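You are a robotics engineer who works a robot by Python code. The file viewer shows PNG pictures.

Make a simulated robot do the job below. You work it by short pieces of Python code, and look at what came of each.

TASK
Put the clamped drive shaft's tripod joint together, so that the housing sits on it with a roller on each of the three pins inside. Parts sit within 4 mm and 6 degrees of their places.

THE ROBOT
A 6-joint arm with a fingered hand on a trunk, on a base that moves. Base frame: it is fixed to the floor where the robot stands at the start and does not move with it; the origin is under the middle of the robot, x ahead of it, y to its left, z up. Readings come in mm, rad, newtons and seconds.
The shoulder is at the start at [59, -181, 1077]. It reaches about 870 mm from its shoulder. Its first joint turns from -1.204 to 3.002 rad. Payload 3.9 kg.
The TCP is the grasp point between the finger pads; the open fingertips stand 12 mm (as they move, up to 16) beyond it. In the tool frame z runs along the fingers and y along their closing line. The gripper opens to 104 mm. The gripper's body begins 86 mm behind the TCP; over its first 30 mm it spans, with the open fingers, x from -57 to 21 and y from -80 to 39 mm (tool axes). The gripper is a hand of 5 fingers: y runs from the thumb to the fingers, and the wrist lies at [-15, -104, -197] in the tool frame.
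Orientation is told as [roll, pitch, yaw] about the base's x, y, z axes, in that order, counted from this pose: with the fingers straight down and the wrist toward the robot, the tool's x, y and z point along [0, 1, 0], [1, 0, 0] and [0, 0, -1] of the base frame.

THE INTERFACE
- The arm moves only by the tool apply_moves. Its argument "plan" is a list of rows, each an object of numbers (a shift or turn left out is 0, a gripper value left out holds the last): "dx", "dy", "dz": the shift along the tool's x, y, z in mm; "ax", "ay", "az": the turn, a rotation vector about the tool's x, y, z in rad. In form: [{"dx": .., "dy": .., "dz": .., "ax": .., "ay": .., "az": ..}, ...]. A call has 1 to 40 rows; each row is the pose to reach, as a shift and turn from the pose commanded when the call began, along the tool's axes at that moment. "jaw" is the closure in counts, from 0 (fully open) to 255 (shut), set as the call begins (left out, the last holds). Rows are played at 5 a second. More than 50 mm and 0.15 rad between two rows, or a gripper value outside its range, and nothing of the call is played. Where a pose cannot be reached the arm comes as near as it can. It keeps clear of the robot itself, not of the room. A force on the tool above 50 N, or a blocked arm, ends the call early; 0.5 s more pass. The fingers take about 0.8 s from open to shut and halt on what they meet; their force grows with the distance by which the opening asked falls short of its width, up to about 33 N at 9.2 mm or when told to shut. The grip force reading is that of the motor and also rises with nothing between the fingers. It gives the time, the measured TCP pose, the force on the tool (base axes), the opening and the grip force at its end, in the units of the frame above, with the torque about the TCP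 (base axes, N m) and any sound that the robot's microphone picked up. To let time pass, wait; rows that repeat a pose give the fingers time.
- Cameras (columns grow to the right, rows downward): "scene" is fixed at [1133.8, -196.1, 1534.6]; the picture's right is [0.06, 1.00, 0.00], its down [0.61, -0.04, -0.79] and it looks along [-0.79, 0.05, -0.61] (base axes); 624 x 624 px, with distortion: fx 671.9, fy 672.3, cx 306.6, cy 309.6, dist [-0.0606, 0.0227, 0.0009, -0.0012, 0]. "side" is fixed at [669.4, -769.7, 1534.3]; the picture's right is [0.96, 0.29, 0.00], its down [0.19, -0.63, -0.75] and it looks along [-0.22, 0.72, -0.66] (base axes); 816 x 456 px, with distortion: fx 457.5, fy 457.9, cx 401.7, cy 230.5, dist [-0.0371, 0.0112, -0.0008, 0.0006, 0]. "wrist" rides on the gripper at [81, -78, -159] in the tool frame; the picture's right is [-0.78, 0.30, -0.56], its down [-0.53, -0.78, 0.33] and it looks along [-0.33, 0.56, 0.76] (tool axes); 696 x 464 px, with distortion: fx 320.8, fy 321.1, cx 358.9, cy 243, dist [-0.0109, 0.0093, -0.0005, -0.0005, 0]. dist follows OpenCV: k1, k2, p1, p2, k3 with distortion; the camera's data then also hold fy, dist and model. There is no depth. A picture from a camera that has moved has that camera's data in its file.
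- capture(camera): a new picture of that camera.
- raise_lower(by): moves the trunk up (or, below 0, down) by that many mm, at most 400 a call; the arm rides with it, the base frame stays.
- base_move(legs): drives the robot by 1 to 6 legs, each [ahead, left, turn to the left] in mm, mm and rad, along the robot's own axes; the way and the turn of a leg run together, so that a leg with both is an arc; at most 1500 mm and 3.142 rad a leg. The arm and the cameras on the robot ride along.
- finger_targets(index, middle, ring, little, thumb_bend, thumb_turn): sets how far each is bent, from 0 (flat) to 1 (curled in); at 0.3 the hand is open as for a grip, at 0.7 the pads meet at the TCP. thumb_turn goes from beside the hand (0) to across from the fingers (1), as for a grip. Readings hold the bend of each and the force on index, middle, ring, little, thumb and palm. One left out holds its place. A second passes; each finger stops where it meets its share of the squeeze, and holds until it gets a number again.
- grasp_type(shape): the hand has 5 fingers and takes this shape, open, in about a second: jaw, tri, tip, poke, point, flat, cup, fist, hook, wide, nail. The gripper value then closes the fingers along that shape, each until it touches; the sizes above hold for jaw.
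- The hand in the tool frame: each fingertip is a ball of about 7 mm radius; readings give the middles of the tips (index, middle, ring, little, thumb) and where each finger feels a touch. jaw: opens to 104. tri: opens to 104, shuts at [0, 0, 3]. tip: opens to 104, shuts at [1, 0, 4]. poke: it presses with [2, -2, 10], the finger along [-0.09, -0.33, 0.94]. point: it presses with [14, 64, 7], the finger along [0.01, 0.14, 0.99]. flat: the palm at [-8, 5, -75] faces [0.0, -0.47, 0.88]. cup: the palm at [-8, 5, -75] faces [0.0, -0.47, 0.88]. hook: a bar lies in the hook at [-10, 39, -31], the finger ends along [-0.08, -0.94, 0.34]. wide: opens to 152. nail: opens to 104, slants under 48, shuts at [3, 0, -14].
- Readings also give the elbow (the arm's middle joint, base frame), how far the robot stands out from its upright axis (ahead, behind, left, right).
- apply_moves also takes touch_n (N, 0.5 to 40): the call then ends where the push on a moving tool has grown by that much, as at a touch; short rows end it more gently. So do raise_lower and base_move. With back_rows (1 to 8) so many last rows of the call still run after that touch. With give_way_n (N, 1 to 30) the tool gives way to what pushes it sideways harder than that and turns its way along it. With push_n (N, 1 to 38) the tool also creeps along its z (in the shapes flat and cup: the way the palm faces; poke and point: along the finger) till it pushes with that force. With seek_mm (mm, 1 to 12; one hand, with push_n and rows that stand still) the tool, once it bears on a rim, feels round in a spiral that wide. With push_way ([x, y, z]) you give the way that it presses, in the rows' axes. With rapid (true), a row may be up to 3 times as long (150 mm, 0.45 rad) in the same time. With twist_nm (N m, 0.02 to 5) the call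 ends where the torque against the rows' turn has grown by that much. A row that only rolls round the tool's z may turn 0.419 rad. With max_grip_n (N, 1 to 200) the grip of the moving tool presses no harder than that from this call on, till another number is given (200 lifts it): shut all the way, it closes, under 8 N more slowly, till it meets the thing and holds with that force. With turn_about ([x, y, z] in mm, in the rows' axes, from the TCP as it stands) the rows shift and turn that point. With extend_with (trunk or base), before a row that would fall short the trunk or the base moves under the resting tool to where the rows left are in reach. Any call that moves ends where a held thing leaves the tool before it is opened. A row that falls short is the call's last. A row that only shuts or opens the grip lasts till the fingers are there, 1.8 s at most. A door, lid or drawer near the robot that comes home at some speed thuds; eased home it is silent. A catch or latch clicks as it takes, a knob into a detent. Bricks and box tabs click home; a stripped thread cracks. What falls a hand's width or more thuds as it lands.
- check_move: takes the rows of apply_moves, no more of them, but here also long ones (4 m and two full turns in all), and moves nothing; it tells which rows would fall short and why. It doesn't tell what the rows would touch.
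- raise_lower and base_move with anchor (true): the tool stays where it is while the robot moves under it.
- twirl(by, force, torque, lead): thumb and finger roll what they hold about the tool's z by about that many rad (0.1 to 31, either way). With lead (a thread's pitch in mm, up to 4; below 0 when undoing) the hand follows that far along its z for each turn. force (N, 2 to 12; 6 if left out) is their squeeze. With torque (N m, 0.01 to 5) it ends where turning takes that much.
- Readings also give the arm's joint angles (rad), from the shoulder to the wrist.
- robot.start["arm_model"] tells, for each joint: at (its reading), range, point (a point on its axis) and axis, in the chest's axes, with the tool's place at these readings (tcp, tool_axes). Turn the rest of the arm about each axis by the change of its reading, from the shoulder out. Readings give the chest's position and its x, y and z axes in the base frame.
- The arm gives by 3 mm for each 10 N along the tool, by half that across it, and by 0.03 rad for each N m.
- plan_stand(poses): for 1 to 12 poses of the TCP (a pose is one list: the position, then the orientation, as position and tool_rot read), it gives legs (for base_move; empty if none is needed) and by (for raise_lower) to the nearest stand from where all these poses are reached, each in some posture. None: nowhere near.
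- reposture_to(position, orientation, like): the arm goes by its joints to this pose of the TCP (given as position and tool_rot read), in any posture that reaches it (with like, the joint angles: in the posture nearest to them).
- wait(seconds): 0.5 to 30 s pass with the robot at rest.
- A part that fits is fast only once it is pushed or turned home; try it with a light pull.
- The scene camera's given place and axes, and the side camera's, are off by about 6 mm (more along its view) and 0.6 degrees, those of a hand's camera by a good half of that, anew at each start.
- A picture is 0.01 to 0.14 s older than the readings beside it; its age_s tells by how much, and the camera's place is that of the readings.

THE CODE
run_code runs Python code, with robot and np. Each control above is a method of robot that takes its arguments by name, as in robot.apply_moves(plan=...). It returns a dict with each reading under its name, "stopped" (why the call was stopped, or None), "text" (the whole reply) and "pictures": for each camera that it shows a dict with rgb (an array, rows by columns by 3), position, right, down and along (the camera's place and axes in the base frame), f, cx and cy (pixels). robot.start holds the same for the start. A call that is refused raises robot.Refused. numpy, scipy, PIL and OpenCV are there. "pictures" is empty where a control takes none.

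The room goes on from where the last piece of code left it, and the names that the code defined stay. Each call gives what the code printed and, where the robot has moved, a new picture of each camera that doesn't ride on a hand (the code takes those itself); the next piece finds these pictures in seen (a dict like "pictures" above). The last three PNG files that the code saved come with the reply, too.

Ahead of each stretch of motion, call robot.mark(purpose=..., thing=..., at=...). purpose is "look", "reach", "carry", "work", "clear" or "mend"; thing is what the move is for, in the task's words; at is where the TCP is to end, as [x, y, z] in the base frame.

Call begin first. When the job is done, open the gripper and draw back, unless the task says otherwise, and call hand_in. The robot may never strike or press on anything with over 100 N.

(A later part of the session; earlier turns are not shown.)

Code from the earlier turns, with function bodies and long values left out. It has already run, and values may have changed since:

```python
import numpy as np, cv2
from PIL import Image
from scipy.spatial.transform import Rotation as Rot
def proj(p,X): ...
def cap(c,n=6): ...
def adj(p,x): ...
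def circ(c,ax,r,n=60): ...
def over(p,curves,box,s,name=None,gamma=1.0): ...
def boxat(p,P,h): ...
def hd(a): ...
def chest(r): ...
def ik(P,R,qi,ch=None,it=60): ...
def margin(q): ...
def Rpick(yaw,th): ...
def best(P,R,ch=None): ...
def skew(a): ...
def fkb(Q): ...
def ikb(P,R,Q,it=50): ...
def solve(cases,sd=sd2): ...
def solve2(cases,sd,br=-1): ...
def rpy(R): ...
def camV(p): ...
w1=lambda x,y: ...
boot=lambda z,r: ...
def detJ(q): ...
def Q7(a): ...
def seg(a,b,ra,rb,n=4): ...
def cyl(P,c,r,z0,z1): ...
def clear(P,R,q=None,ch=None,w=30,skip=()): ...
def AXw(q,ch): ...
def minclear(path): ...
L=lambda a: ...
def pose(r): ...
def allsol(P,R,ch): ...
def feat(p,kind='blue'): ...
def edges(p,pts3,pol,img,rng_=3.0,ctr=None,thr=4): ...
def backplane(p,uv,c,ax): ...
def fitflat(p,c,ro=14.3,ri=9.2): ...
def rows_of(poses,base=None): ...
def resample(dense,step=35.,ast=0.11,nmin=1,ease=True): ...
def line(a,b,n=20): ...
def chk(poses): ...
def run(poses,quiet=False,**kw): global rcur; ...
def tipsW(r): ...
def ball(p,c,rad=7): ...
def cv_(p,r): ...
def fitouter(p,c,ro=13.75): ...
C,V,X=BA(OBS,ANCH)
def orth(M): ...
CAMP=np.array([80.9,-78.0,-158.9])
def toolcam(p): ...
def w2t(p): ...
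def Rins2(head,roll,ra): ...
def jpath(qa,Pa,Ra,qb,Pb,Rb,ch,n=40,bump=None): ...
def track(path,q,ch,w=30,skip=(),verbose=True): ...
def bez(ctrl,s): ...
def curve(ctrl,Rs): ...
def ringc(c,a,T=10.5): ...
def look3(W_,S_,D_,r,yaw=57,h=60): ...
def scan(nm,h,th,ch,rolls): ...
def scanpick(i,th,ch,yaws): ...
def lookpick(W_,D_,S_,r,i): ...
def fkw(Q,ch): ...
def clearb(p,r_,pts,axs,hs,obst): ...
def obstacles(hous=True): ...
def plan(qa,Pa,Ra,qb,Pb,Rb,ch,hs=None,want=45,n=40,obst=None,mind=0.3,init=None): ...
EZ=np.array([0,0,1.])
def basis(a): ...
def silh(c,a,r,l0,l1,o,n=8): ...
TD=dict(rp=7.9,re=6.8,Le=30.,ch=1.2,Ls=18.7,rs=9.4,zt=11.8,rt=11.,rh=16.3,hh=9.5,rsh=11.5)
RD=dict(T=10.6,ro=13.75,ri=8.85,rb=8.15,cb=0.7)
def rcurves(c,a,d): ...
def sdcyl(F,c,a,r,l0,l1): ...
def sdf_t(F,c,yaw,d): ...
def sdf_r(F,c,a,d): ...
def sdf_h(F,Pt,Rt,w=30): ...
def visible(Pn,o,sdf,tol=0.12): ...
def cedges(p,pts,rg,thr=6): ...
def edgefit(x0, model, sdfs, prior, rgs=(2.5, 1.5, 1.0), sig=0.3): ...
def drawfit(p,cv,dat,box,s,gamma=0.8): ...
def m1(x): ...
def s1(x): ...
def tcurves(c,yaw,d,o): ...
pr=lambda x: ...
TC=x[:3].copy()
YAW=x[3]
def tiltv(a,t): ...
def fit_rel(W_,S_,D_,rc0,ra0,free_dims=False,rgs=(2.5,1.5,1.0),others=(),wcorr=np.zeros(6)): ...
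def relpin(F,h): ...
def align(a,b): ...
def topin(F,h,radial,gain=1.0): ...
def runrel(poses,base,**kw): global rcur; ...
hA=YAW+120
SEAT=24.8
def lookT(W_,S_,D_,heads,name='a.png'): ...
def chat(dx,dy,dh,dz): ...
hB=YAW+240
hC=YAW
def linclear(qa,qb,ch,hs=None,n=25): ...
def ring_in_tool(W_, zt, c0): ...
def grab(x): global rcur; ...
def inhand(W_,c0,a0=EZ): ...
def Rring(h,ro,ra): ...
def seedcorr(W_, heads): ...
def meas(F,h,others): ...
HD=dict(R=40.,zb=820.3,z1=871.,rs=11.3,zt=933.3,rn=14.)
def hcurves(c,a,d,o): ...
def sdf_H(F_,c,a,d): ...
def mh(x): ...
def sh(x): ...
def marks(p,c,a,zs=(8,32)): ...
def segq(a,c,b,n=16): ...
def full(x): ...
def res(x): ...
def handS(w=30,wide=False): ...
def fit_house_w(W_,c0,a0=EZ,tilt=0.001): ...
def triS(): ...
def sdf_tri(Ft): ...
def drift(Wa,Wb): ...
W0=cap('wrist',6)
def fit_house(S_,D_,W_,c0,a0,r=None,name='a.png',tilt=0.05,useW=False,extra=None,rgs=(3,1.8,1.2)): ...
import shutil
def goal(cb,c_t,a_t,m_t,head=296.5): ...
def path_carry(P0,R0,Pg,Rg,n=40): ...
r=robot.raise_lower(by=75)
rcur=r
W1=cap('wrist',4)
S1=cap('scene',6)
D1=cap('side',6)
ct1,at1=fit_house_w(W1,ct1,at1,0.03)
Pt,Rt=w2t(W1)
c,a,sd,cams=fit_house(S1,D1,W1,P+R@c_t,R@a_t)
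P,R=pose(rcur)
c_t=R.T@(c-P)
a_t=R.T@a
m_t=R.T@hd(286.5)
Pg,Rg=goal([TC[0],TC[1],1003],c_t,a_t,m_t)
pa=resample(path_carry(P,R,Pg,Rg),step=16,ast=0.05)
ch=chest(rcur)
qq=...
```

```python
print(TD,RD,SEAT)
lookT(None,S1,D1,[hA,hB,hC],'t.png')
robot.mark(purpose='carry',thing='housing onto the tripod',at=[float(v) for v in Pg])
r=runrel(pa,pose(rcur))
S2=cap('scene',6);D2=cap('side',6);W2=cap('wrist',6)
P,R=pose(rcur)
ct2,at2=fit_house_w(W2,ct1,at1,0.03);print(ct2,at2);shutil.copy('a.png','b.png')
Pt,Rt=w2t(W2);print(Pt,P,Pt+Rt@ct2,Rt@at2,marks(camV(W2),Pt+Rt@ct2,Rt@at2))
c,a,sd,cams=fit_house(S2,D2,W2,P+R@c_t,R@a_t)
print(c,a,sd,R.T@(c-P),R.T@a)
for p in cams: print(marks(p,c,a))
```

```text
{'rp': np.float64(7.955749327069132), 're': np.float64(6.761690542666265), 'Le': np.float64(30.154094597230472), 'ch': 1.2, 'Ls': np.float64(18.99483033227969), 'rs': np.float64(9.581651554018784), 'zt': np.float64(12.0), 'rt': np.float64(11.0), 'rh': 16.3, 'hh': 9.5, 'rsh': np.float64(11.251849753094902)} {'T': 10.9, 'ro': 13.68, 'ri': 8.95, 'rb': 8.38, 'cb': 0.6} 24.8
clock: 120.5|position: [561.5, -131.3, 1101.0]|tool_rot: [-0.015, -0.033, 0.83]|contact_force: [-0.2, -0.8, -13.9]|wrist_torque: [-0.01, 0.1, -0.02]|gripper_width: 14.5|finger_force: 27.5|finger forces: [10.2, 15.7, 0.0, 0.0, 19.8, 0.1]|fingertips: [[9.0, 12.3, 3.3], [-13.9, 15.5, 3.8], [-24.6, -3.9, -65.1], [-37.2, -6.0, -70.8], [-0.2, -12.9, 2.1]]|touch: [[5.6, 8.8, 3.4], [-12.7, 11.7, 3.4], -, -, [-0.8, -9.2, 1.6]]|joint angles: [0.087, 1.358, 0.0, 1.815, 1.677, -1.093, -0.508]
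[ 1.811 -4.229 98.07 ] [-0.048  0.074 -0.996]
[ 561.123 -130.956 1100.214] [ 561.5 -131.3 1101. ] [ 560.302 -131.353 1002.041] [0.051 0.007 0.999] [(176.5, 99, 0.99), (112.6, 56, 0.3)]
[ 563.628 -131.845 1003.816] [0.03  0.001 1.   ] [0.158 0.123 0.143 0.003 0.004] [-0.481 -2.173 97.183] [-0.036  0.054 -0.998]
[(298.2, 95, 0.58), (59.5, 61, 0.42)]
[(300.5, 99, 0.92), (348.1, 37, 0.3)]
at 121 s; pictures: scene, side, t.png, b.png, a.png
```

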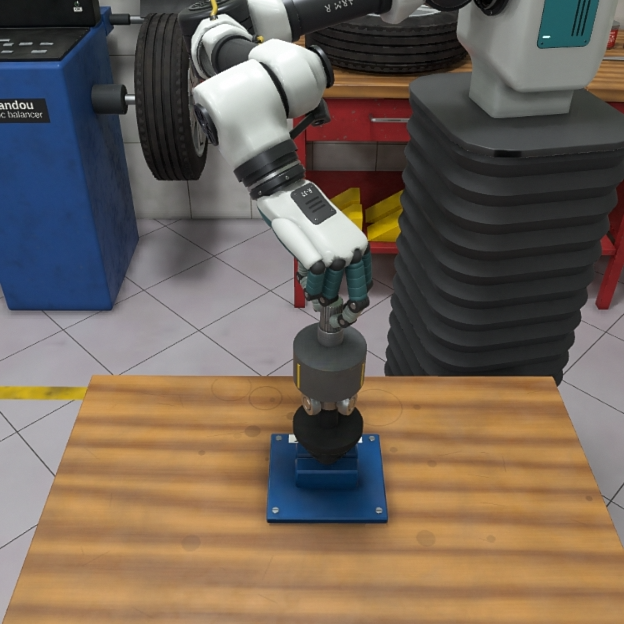

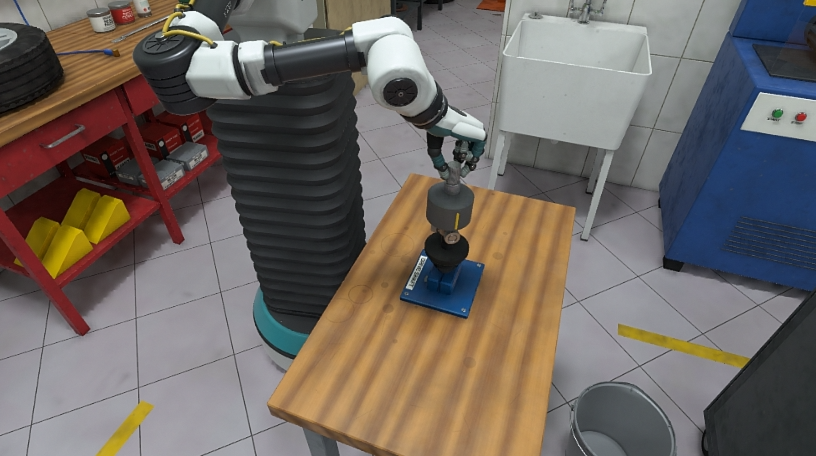

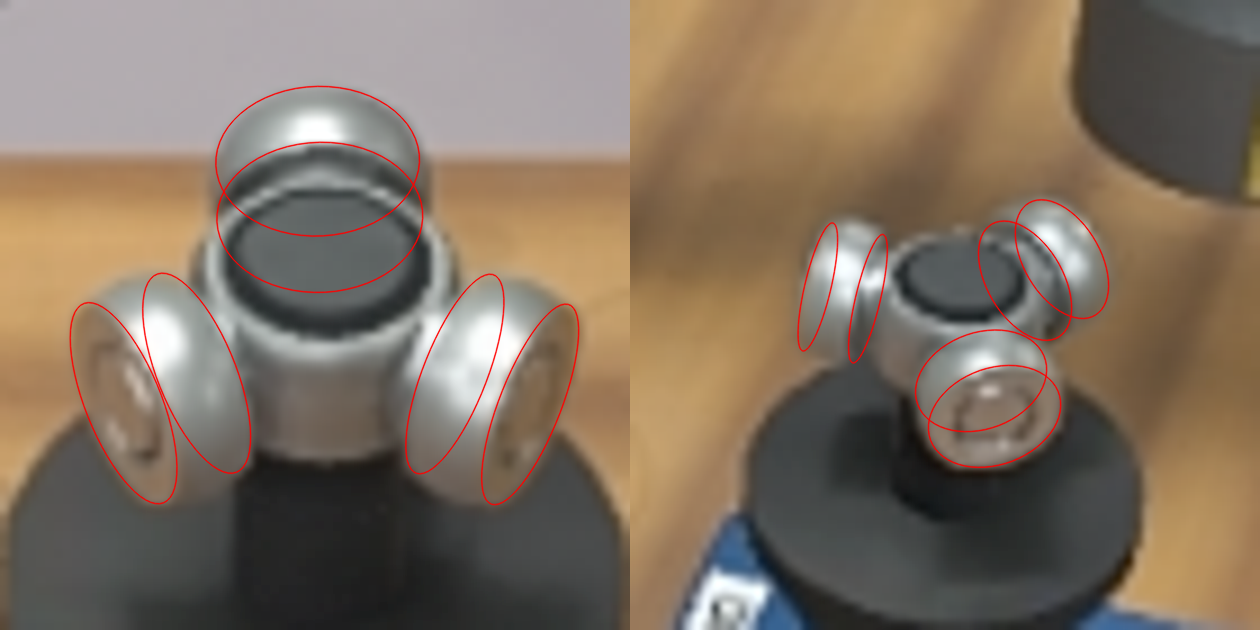

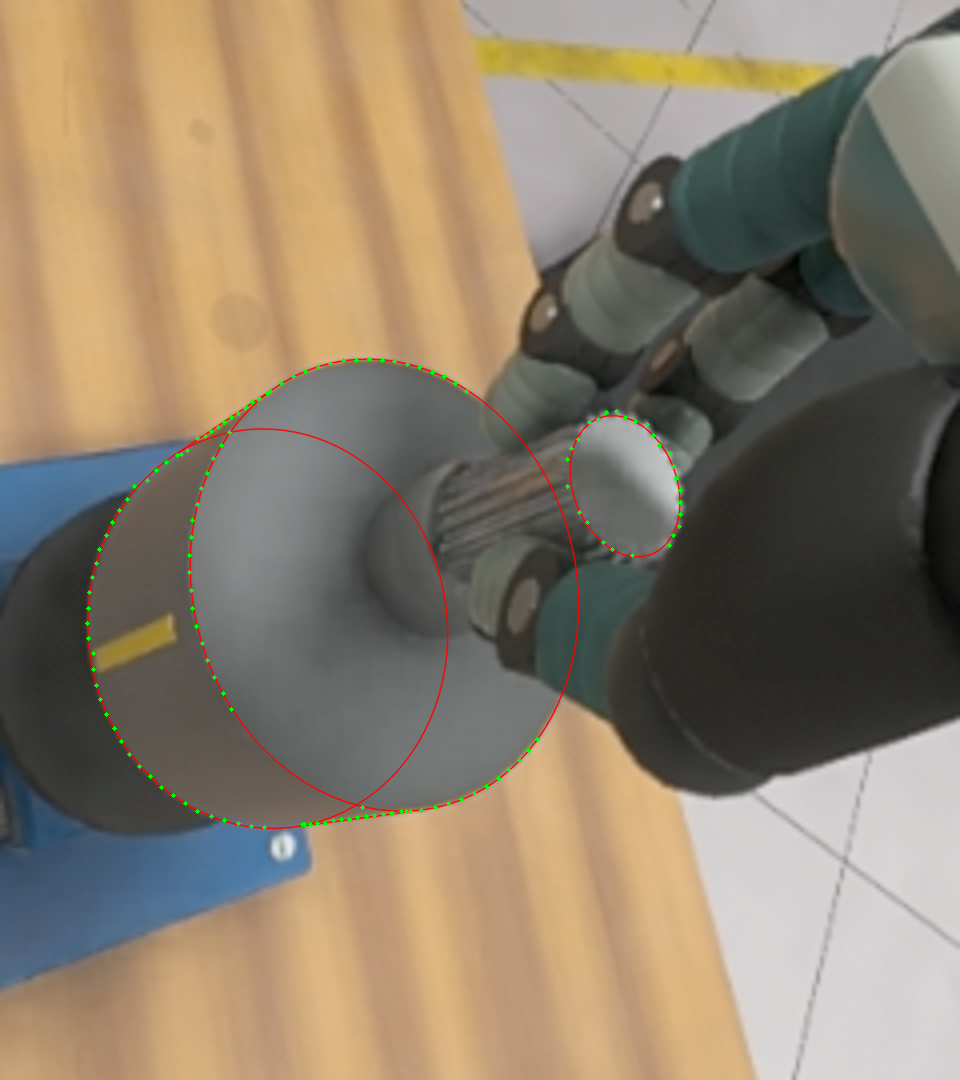

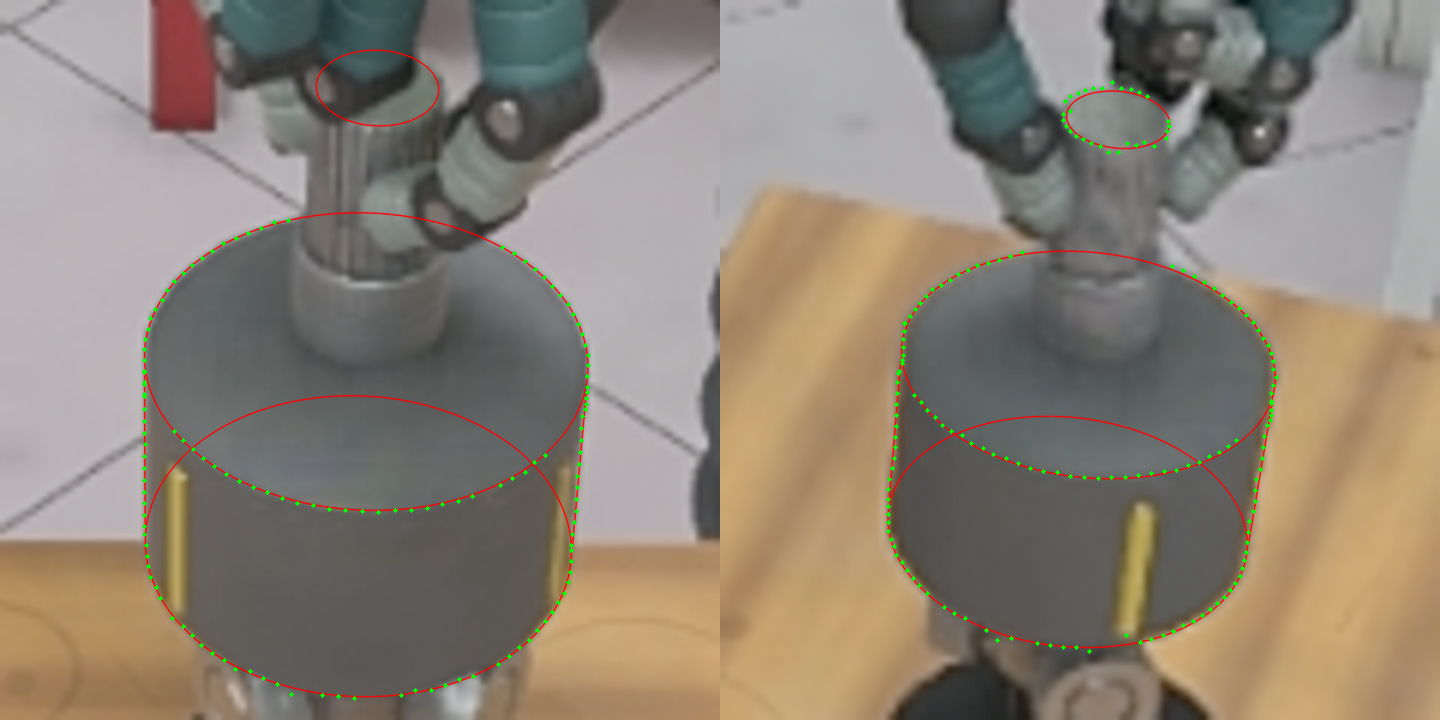

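```python
def meas(n=3,tag=''):
    global c,a,ct2,at2,S2,D2,W2
    Wp=W2
    S2=cap('scene',n);D2=cap('side',n);W2=cap('wrist',n);print('std',S2['std'],D2['std'],W2['std'],[p['r'].get('clock') for p in (S2,D2,W2)])
    drift(Wp,W2)
    P,R=pose(rcur)
    ct2,at2=fit_house_w(W2,ct2,at2,0.03);print(ct2,at2);shutil.copy('a.png','b.png')
    Pt,Rt=w2t(W2);print('W',Pt,P,Pt+Rt@ct2,Rt@at2,marks(camV(W2),Pt+Rt@ct2,Rt@at2))
    c,a,sd,cams=fit_house(S2,D2,W2,P+R@ct2,R@at2)
    print('F',c,a,sd,R.T@(c-P),R.T@a)
    for p in cams: print(marks(p,c,a))
meas(4)
print(W2['r']['text'])
```

```text
std 1.0832321801897415 1.0836408896210004 2.467138952323241 [None, None, None]
top [ 0.006 -0.001] mark [-0.004  0.004] neck [-0.006  0.009] thumb [-0.008 -0.001] index [ 0.006 -0.005] 
[ 1.774 -4.215 98.24 ] [-0.048  0.075 -0.996]
W [ 561.123 -130.956 1100.214] [ 561.5 -131.3 1101. ] [ 560.345 -131.365 1001.871] [0.051 0.008 0.999] [(176.5, 103, 0.99), (112.6, 57, 0.3)]
F [ 563.59  -131.847 1003.802] [0.03  0.001 1.   ] [0.158 0.123 0.144 0.003 0.004] [-0.454 -2.2   97.196] [-0.037  0.055 -0.998]
[(298.2, 95, 0.58), (59.5, 61, 0.41)]
[(300.6, 100, 0.92), (348.1, 36, 0.3)]
taken
at 121 s; pictures: b.png, a.png
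```

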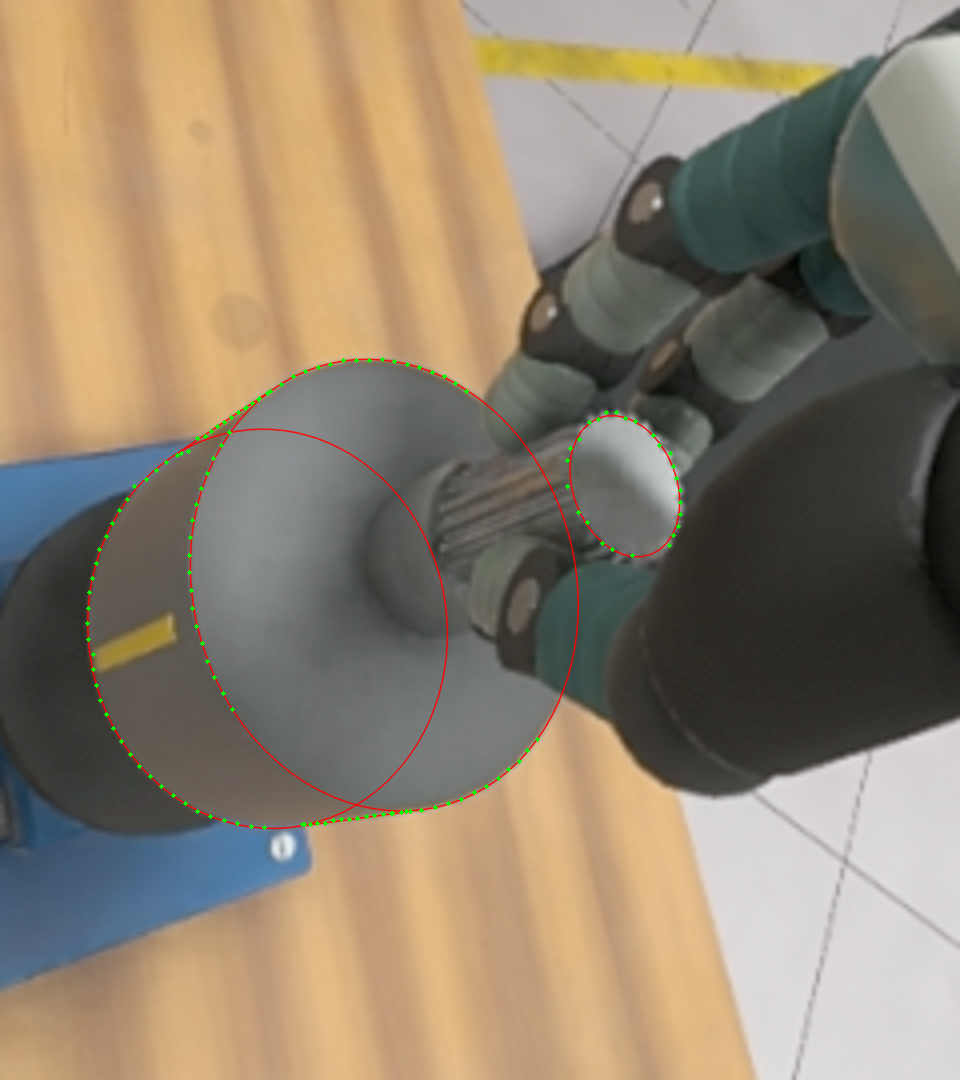

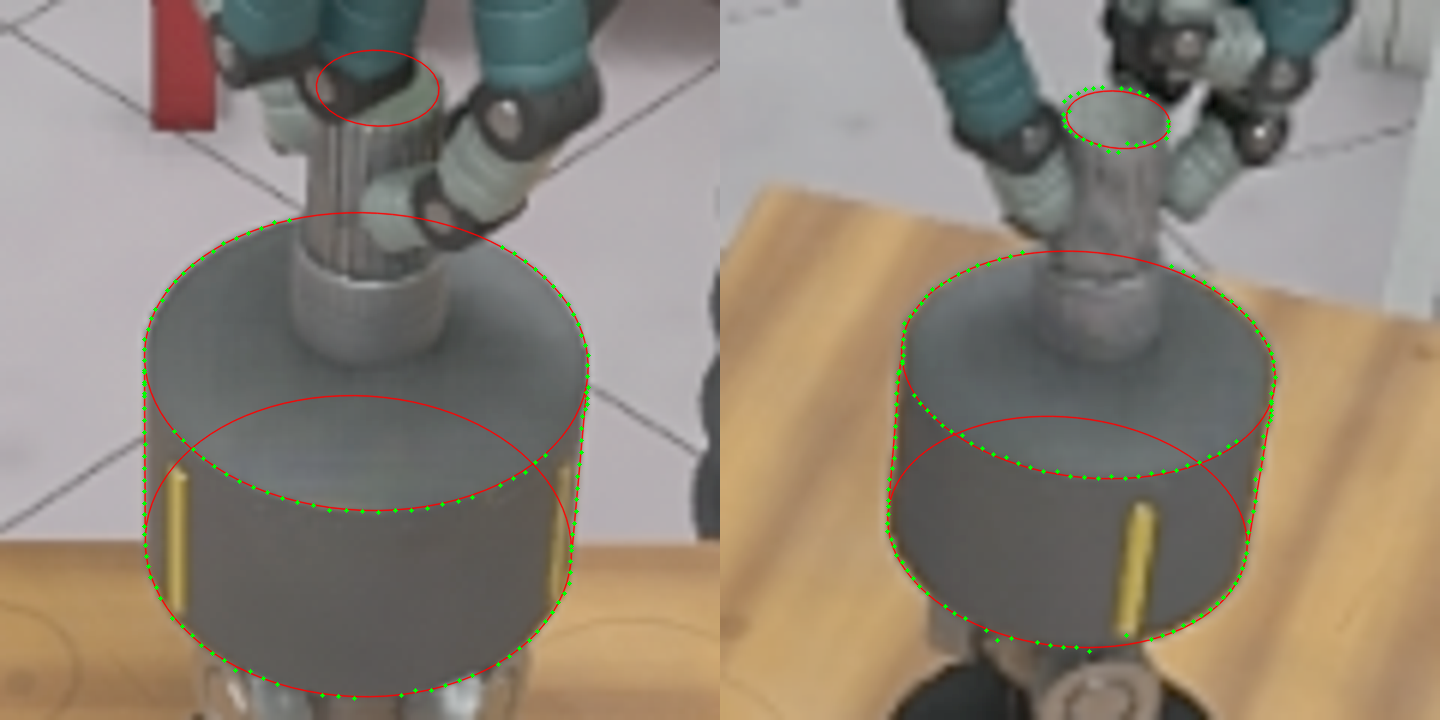

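```python
for p in (S2,D2,W2): print({k:v for k,v in p.items() if k in('age_s',)})
# per-camera residual check: fit with axis fixed
def fit1(src,key,c0,a0,tilt=0.02):
    P_,R_=pose(rcur);c_=adj(src,C[key]);c_['cache']=src['cache']
    def model(x): return [(c_,hcurves(x[:3],tiltv(a0,x[3:]),HD,c_['position']))]
    sd_=lambda x:[lambda F_:np.minimum(sdf_H(F_,x[:3],tiltv(a0,x[3:]),HD),sdf_tri((F_-P_)@R_))]
    x0=np.r_[c0,0,0];x,sd,data=edgefit(x0,model,sd_,lambda x:(x-x0)/np.array([3,3,0.5,tilt,tilt]),(2,1.2))
    return x[:3],tiltv(a0,x[3:]),marks(c_,x[:3],tiltv(a0,x[3:]))
print(fit1(S2,'scene',c,a));print(fit1(D2,'side',c,a))
# tripod in fixed cameras alone
cams1=[adj(S1,C['scene']),adj(D1,C['side'])]
for c_,s_ in zip(cams1,(S1,D1)): c_['cache']=s_['cache']
def modelT(x):
    out=[]
    for c_ in cams1:
        cv={}
        for k in range(3):
            h=hd(x[3]+120*k);cv[f'o{k}']=circ(x[:3]+h*(SEAT+5.45),h,RD['ro'],60);cv[f'm{k}']=circ(x[:3]+h*SEAT,h,14.7,60)
        cv={k:v for k,v in cv.items() if k[0]=='o'}
        cv['top']=circ(x[:3]+EZ*12.3,EZ,11.5,40);cv['boot']=circ(np.r_[x[:2],x[4]],EZ,x[5],90)
        out.append((c_,cv))
    return out
def sdT(x):
    def f(F_):
        s=np.minimum(sdcyl(F_,x[:3],EZ,16.3,-9.5,9.5),sdcyl(F_,x[:3],EZ,11,-46,12))
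        for k in range(3): s=np.minimum(s,sdcyl(F_,x[:3],hd(x[3]+120*k),13.6,SEAT-5.4,SEAT+5.4))
        return s
    return [f,f]
x0=np.r_[TC,YAW,930,42.5];x,sd,data=edgefit(x0,modelT,sdT,lambda x:(x-x0)/np.array([3,3,3,5,3,3]),(2,1.2));print(x,sd)
Image.fromarray(np.hstack([drawfit(c_,cv,d_,boxat(c_,TC-EZ*20,45),8,0.7) for (c_,cv),d_ in zip(modelT(x),data)])).save('a.png')
```

```text
{'age_s': 0.068}
{'age_s': 0.107}
{'age_s': 0.033}
(array([ 563.606, -131.899, 1003.794]), array([0.034, 0.002, 0.999]), [(298.3, 95, 0.58), (59.5, 61, 0.41)])
(array([ 563.632, -131.491, 1003.845]), array([ 0.026, -0.   ,  1.   ]), [(300.6, 100, 0.92), (348.4, 36, 0.3)])
[ 565.479 -130.819  975.522   56.41   929.666   42.884] [0.121 0.07  0.147 0.223 0.191 0.092]
at 121 s; pictures: a.png
```

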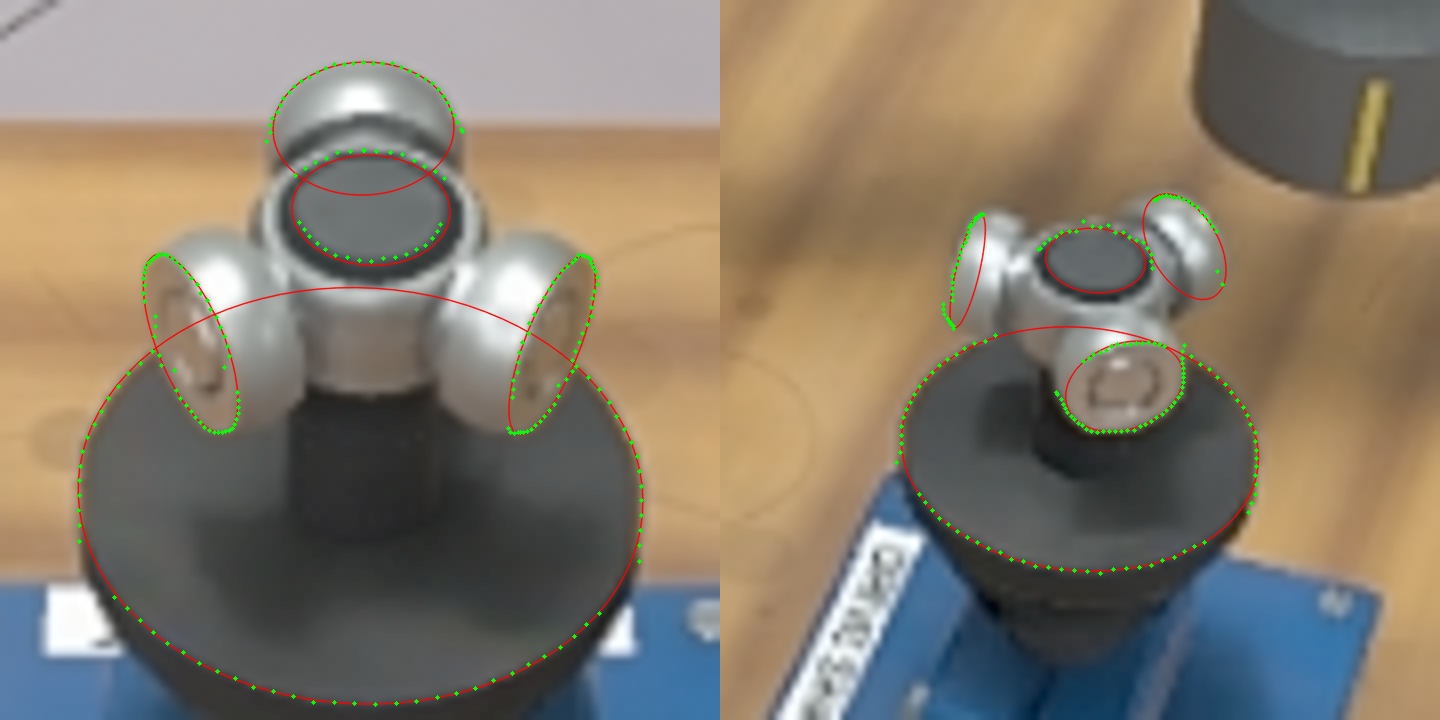

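```python
P,R=pose(rcur)
dxy=np.array([1.9,0.7,0]);Rn=Rot.from_euler('z',-0.8,degrees=True).as_matrix()@R
zs=[-2,-5,-8,-10.5,-13,-15.5,-18,-20.5,-23,-26,-29]+list(np.arange(-33,-76,-4.))
pa=[]
for z in zs:
    s=min(1,-z/5);pa.append((P+dxy*s+[0,0,z],Rn if s==1 else Rot.from_euler('z',-0.8*s,degrees=True).as_matrix()@R))
robot.mark(purpose='carry',thing='housing onto the tripod',at=[float(v) for v in P+dxy+[0,0,-62]])
r=runrel(pa,(P,R),touch_n=7)
meas(3)
```

```text
clock: 121.3|position: [560.5, -131.2, 1101.0]|tool_rot: [-0.019, -0.035, 0.829]|contact_force: [-0.2, 0.1, 1.0]|wrist_torque: [-0.03, 0.02, -0.01]|gripper_width: 5.6|finger_force: 27.7|finger forces: [0.1, 0.1, 0.0, 0.0, 0.0, 0.1]|fingertips: [[7.0, 7.5, 3.2], [-9.4, 1.3, -1.8], [-24.6, -3.9, -65.1], [-37.2, -6.0, -70.8], [3.2, 2.3, -1.1]]|joint angles: [0.091, 1.356, 0.0, 1.81, 1.679, -1.093, -0.513]|stopped in row 1: the force on the tool changed by as much as was asked; the commanded pose now lies on the row's line, as far along as the tool got
std 1.0820092844676592 1.0842817369369615 2.3167689225450325 [None, None, None]
top [2.666 5.479] mark ? neck [-5.456 -1.781] thumb [ 3.724 -2.019] index [0.958 7.645] 
[ 3.024 -3.092 98.017] [-0.07   0.061 -0.996]
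W [ 559.683 -132.036 1101.108] [ 560.5 -131.2 1101. ] [ 559.145 -130.795 1003.005] [ 0.054 -0.017  0.998] [(111.7, 94, 0.3), (252.3, 67, 0.3)]
F [ 560.578 -131.23  1004.833] [ 0.077 -0.009  0.997] [0.612 0.474 0.461 0.008 0.008] [ 1.748 -3.335 96.094] [-0.082  0.08  -0.993]
[]
[(213.5, 80, 0.47), (345.6, 50, 0.3)]
at 121 s; pictures: scene, side, b.png, a.png
```

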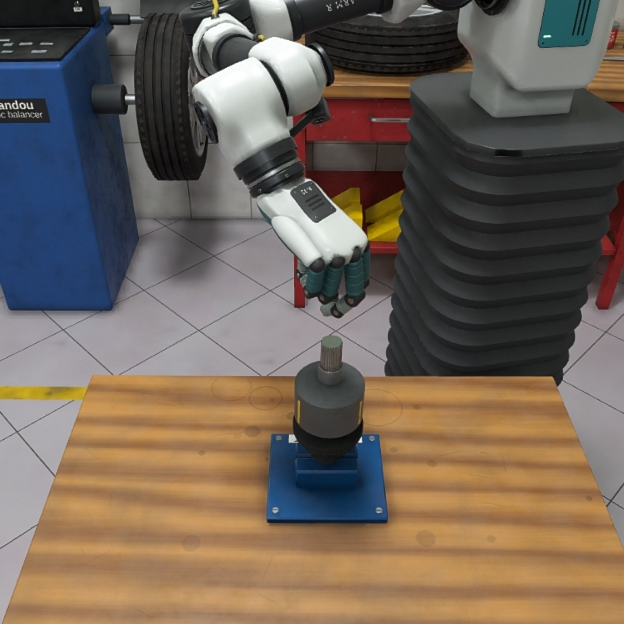

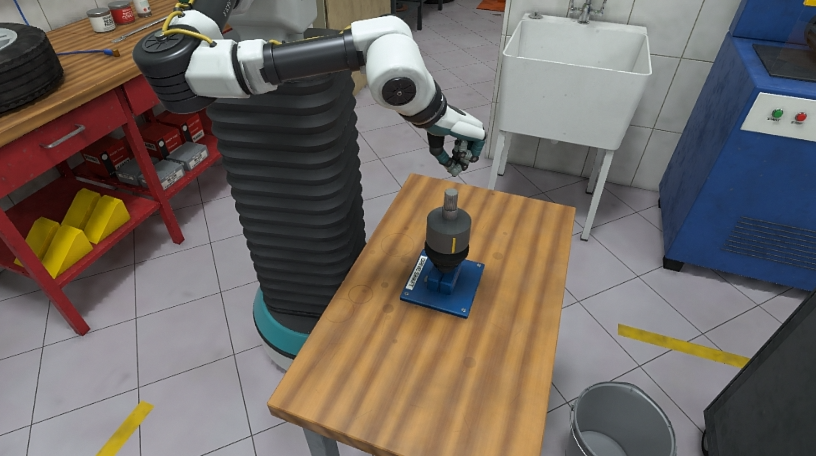

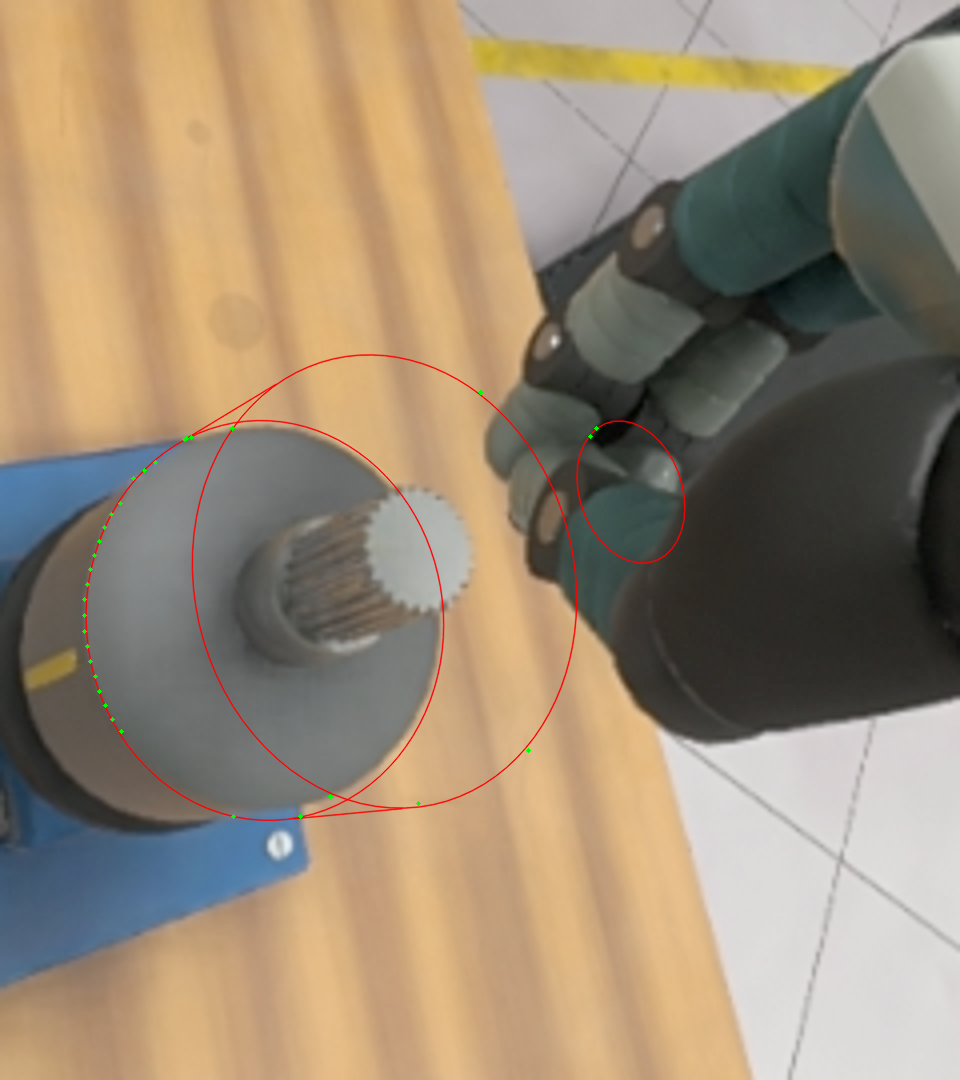

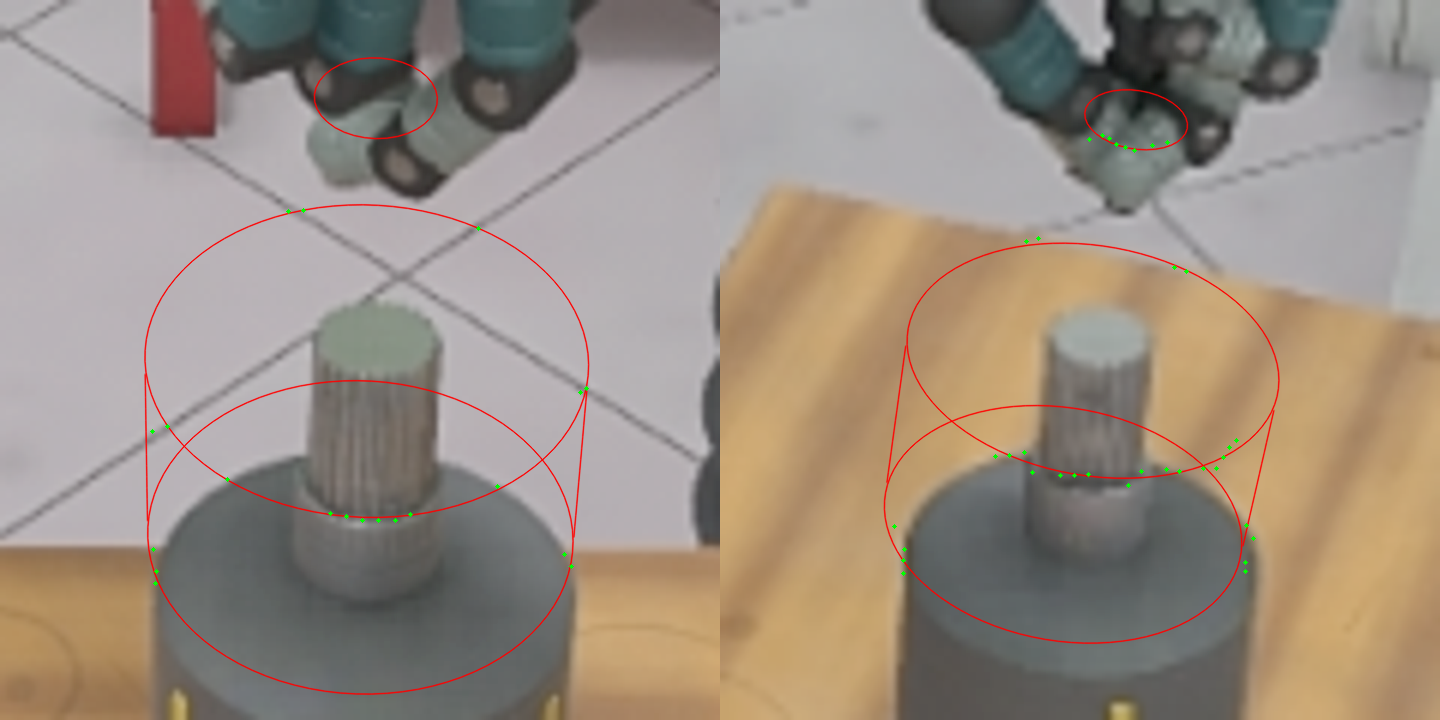

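```python
print(rcur['text'])
S3=cap('scene',8);D3=cap('side',8);W3=cap('wrist',8)
P,R=pose(rcur)
best=None
for z in (944,948,952):
    c,a,sd,cams=fit_house(S3,D3,W3,np.r_[TC[:2],z],EZ,rgs=(4,2.5,1.5,1.0));print(z,c,a,sd)
for p in cams: print(marks(p,c,a))
print(marks(camV(W3),c,a))
print('axis at roller level',c+a*(TC[2]-c[2])/a[2],TC)
Image.fromarray(np.hstack([over(p,[],boxat(p,TC-EZ*15,h),s,gamma=0.6) for p,h,s in ((cams[0],90,5),(cams[1],75,6))])).save('b.png')
Image.fromarray(over(camV(W3),[],boxat(camV(W3),TC,110),4,gamma=0.6)).save('c.png')
```

```text
clock: 121.3
position: [560.5, -131.2, 1101.0]
tool_rot: [-0.019, -0.035, 0.829]
contact_force: [-0.2, 0.1, 1.0]
wrist_torque: [-0.03, 0.02, -0.01]
gripper_width: 5.6
finger_force: 27.7
shape: tri
bend: [0.7, 0.73, 1.0, 1.0, 0.7, 1.0]
finger forces: [0.1, 0.1, 0.0, 0.0, 0.0, 0.1]
fingertips: [[7.0, 7.5, 3.2], [-9.4, 1.3, -1.8], [-24.6, -3.9, -65.1], [-37.2, -6.0, -70.8], [3.2, 2.3, -1.1]]
joint angles: [0.091, 1.356, 0.0, 1.81, 1.679, -1.093, -0.513]
elbow: [177.1, -246.4, 1283.0]
joints allow a turn about the tool's z of: [0.0, -0.698]
trunk travel left (down, up): [-451.0, 6.0]
robot x, y, heading: [60.1, 250.9, 0.144]
stands out: [495.0, 317.0, 284.0, 576.0]
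chest position: [33.0, 237.4, 1347.6]
chest axes: [[0.99, 0.1408, -0.0007], [-0.1408, 0.99, 0.0045], [0.0013, -0.0043, 1.0]]
stopped in row 1: the force on the tool changed by as much as was asked; the commanded pose now lies on the row's line, as far along as the tool got
944 [ 565.642 -130.883  946.149] [-0.007  0.01   1.   ] [0.147 0.121 0.138 0.003 0.003]
948 [ 565.644 -130.88   946.152] [-0.007  0.01   1.   ] [0.147 0.121 0.138 0.003 0.003]
952 [ 565.644 -130.88   946.161] [-0.007  0.01   1.   ] [0.147 0.12  0.138 0.003 0.003]
[(295.4, 92, 0.54), (58.0, 64, 0.44)]
[(296.3, 99, 0.96)]
[(175.1, 80, 0.99)]
axis at roller level [ 565.443 -130.588  975.677] [ 565.353 -130.951  975.677]
at 121 s; pictures: a.png, b.png, c.png
```

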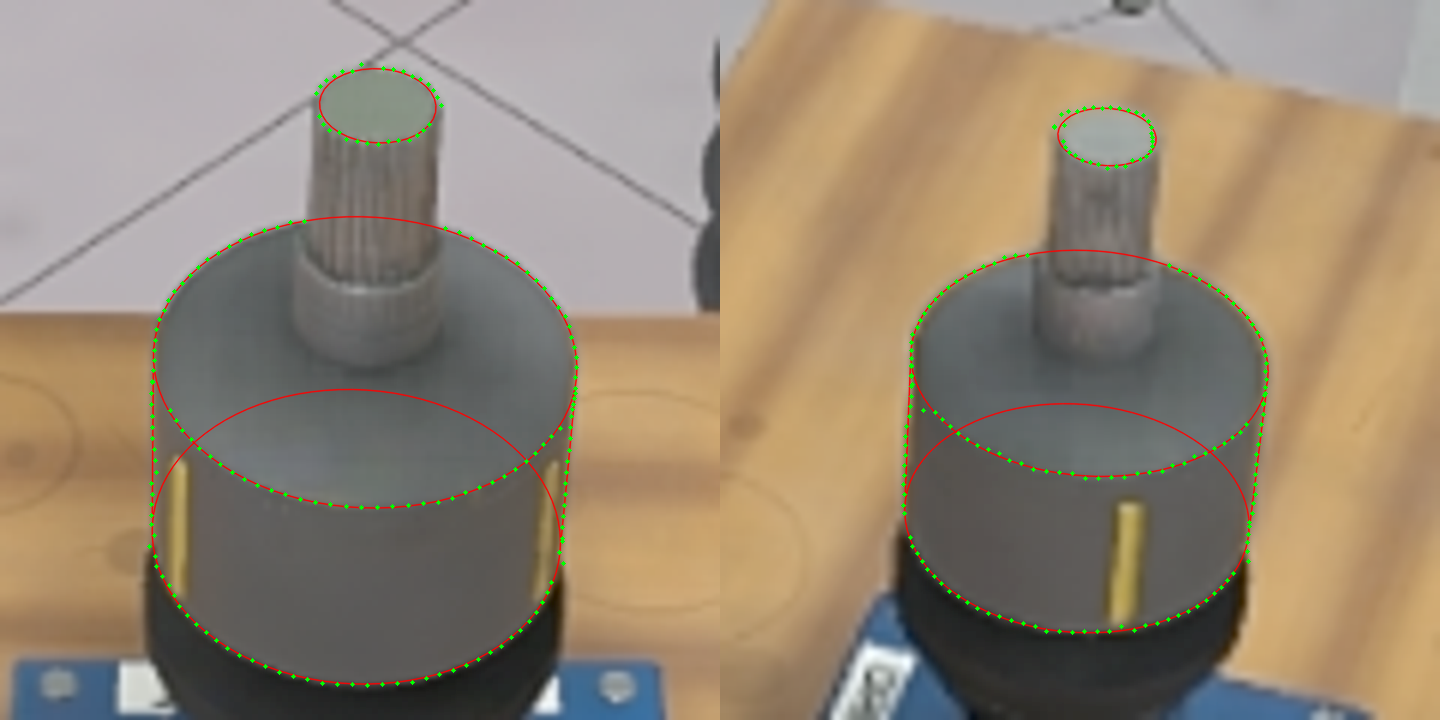

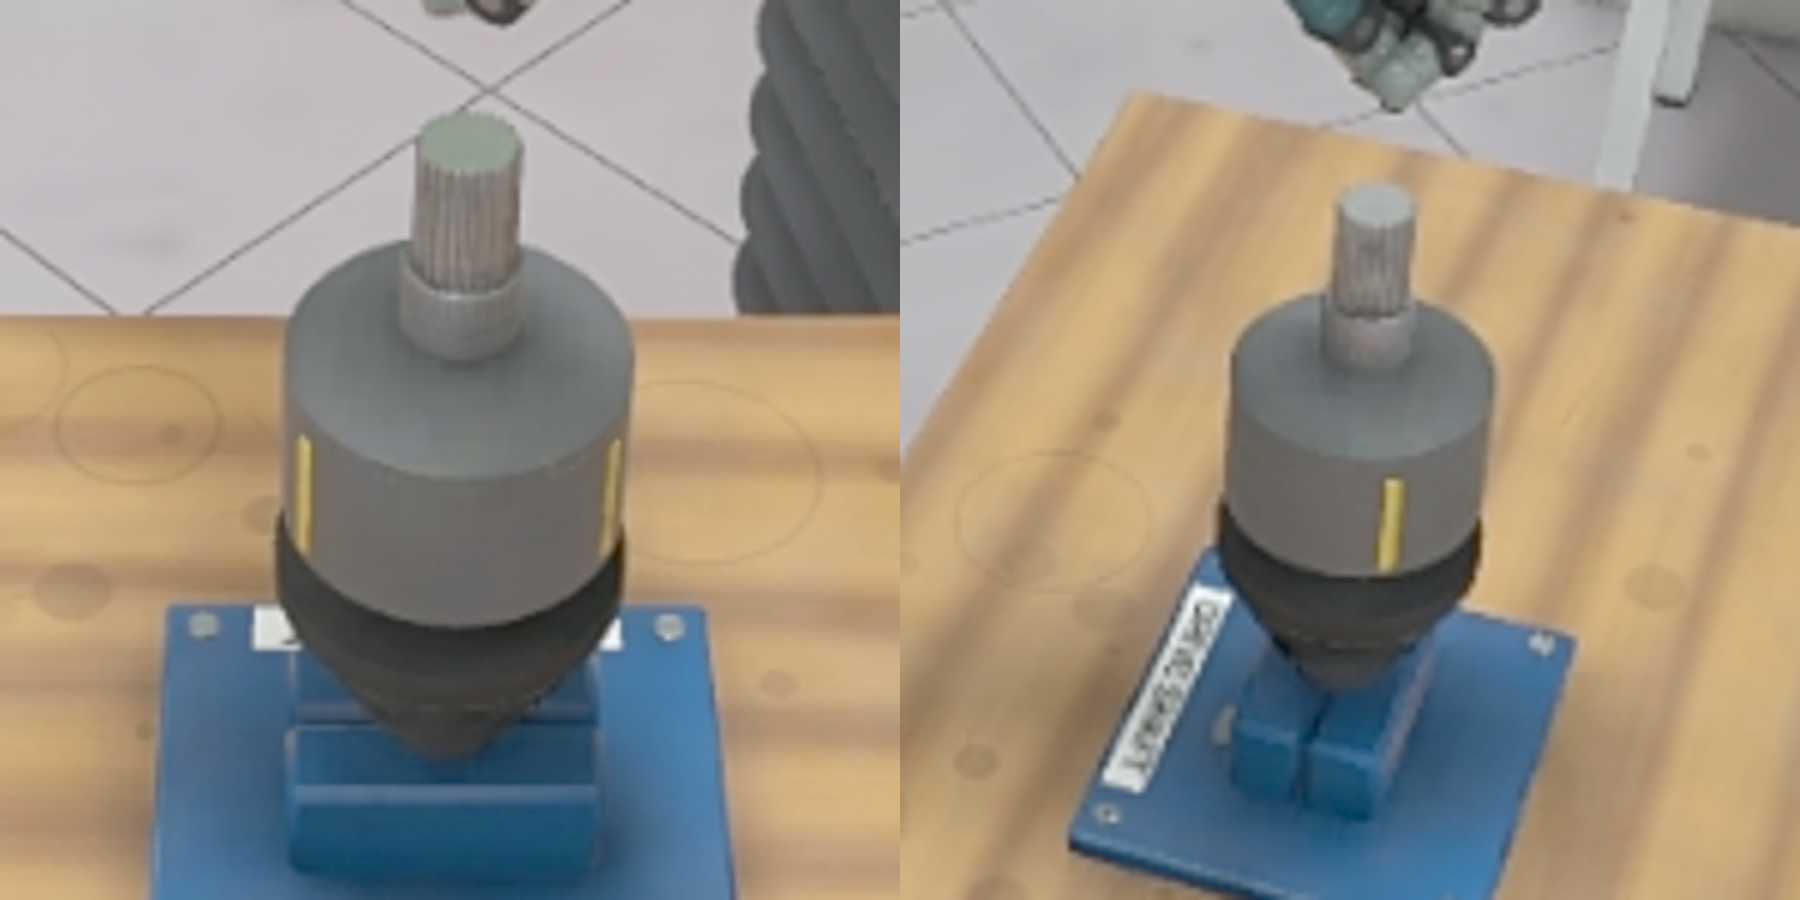

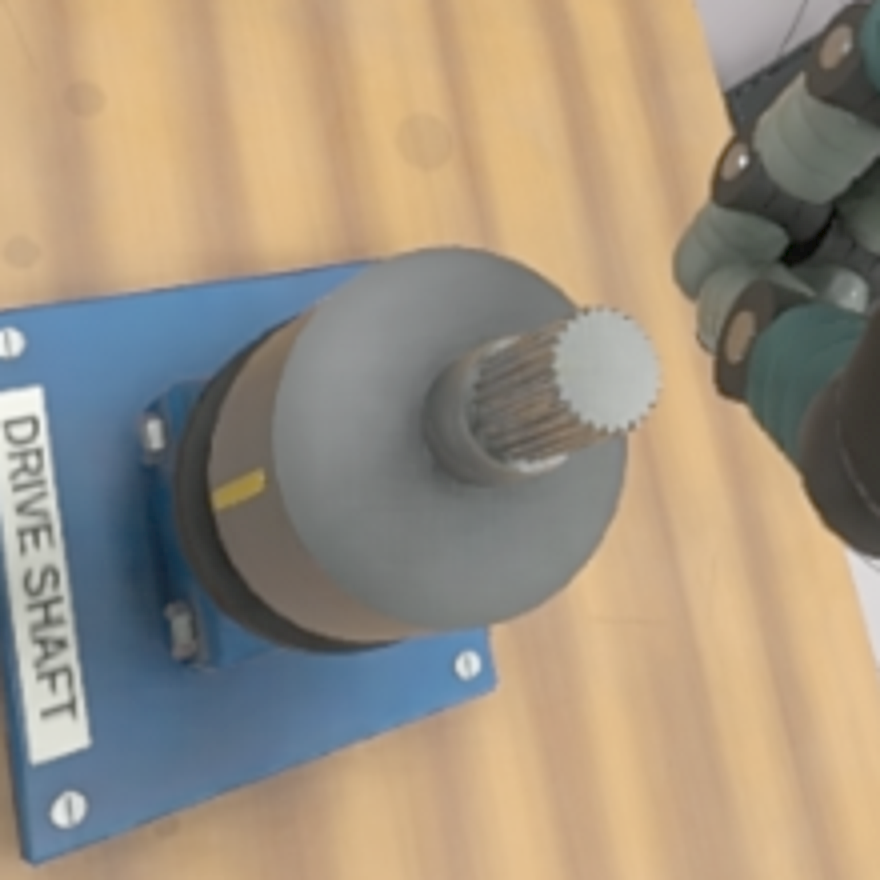

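```python
P,R=pose(rcur);tc=toolcam(W3)
print('thumb open',proj(tc,np.array([[0,-60,2.],[0,-50,-40],[6,59,3],[0,0,0]])))
gp=np.r_[TC[:2],938]+hd(176.5)*41
for d in ([-100,20,10],[-100,60,10],[-110,100,10],[-120,140,10],[-130,0,10],[-150,40,0],[-100,-10,20],[-150,170,0]):
    P1=P+d;cam=P1+R@CAMP;v=cam-gp
    qq,e=ik(P1,R,np.array(rcur['joint angles']),chest(rcur),200)
    print(d,proj(tc,(R.T@(gp-P1))[None]).round(),round(np.degrees(np.arctan2(v[2],np.linalg.norm(v[:2])))),round(e,4),round(margin(qq),2),round(detJ(qq),2),chk(resample(line((P,R),(P1,R)),30)).split('\n')[0])
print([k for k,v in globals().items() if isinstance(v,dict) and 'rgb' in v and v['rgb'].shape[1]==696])
```

```text
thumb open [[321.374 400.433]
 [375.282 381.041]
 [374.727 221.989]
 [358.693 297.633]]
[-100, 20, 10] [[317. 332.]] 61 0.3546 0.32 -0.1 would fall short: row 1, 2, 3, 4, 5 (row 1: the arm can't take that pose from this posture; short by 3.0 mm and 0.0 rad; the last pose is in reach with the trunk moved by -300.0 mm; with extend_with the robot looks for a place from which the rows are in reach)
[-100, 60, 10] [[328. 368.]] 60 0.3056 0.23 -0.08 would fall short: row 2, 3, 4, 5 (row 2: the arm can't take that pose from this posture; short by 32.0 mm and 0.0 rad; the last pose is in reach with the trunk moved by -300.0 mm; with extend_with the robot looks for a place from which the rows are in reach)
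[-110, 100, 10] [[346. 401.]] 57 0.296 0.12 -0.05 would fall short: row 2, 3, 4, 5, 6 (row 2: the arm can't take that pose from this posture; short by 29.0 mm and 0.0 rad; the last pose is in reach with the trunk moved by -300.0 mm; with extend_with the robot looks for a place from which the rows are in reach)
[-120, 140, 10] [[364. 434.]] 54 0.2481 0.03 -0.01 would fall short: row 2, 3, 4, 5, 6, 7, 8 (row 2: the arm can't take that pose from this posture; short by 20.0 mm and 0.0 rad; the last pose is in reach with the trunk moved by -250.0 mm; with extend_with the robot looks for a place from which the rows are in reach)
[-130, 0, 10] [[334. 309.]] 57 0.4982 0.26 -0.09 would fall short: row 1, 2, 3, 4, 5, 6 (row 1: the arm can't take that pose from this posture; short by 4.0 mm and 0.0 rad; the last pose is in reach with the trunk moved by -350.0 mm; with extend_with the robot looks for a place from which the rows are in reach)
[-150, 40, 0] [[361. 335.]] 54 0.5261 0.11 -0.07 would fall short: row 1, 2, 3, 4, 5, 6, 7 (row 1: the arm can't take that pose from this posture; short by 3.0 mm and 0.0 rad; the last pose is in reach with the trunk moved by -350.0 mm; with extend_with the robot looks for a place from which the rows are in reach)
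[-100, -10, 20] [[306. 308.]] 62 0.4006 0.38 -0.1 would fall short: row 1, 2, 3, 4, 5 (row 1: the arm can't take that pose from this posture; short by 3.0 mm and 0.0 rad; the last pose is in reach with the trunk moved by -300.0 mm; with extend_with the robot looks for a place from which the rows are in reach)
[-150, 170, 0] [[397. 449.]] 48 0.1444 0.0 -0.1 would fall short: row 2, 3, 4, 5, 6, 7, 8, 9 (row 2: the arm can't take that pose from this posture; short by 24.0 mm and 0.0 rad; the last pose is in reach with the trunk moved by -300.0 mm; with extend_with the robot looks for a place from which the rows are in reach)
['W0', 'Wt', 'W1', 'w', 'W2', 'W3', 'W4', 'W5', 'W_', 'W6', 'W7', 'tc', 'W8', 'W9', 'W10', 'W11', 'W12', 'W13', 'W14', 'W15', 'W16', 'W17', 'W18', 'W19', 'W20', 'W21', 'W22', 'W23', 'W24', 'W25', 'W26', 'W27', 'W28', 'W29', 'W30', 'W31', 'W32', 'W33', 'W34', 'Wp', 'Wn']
at 121 s; pictures: scene, side
```

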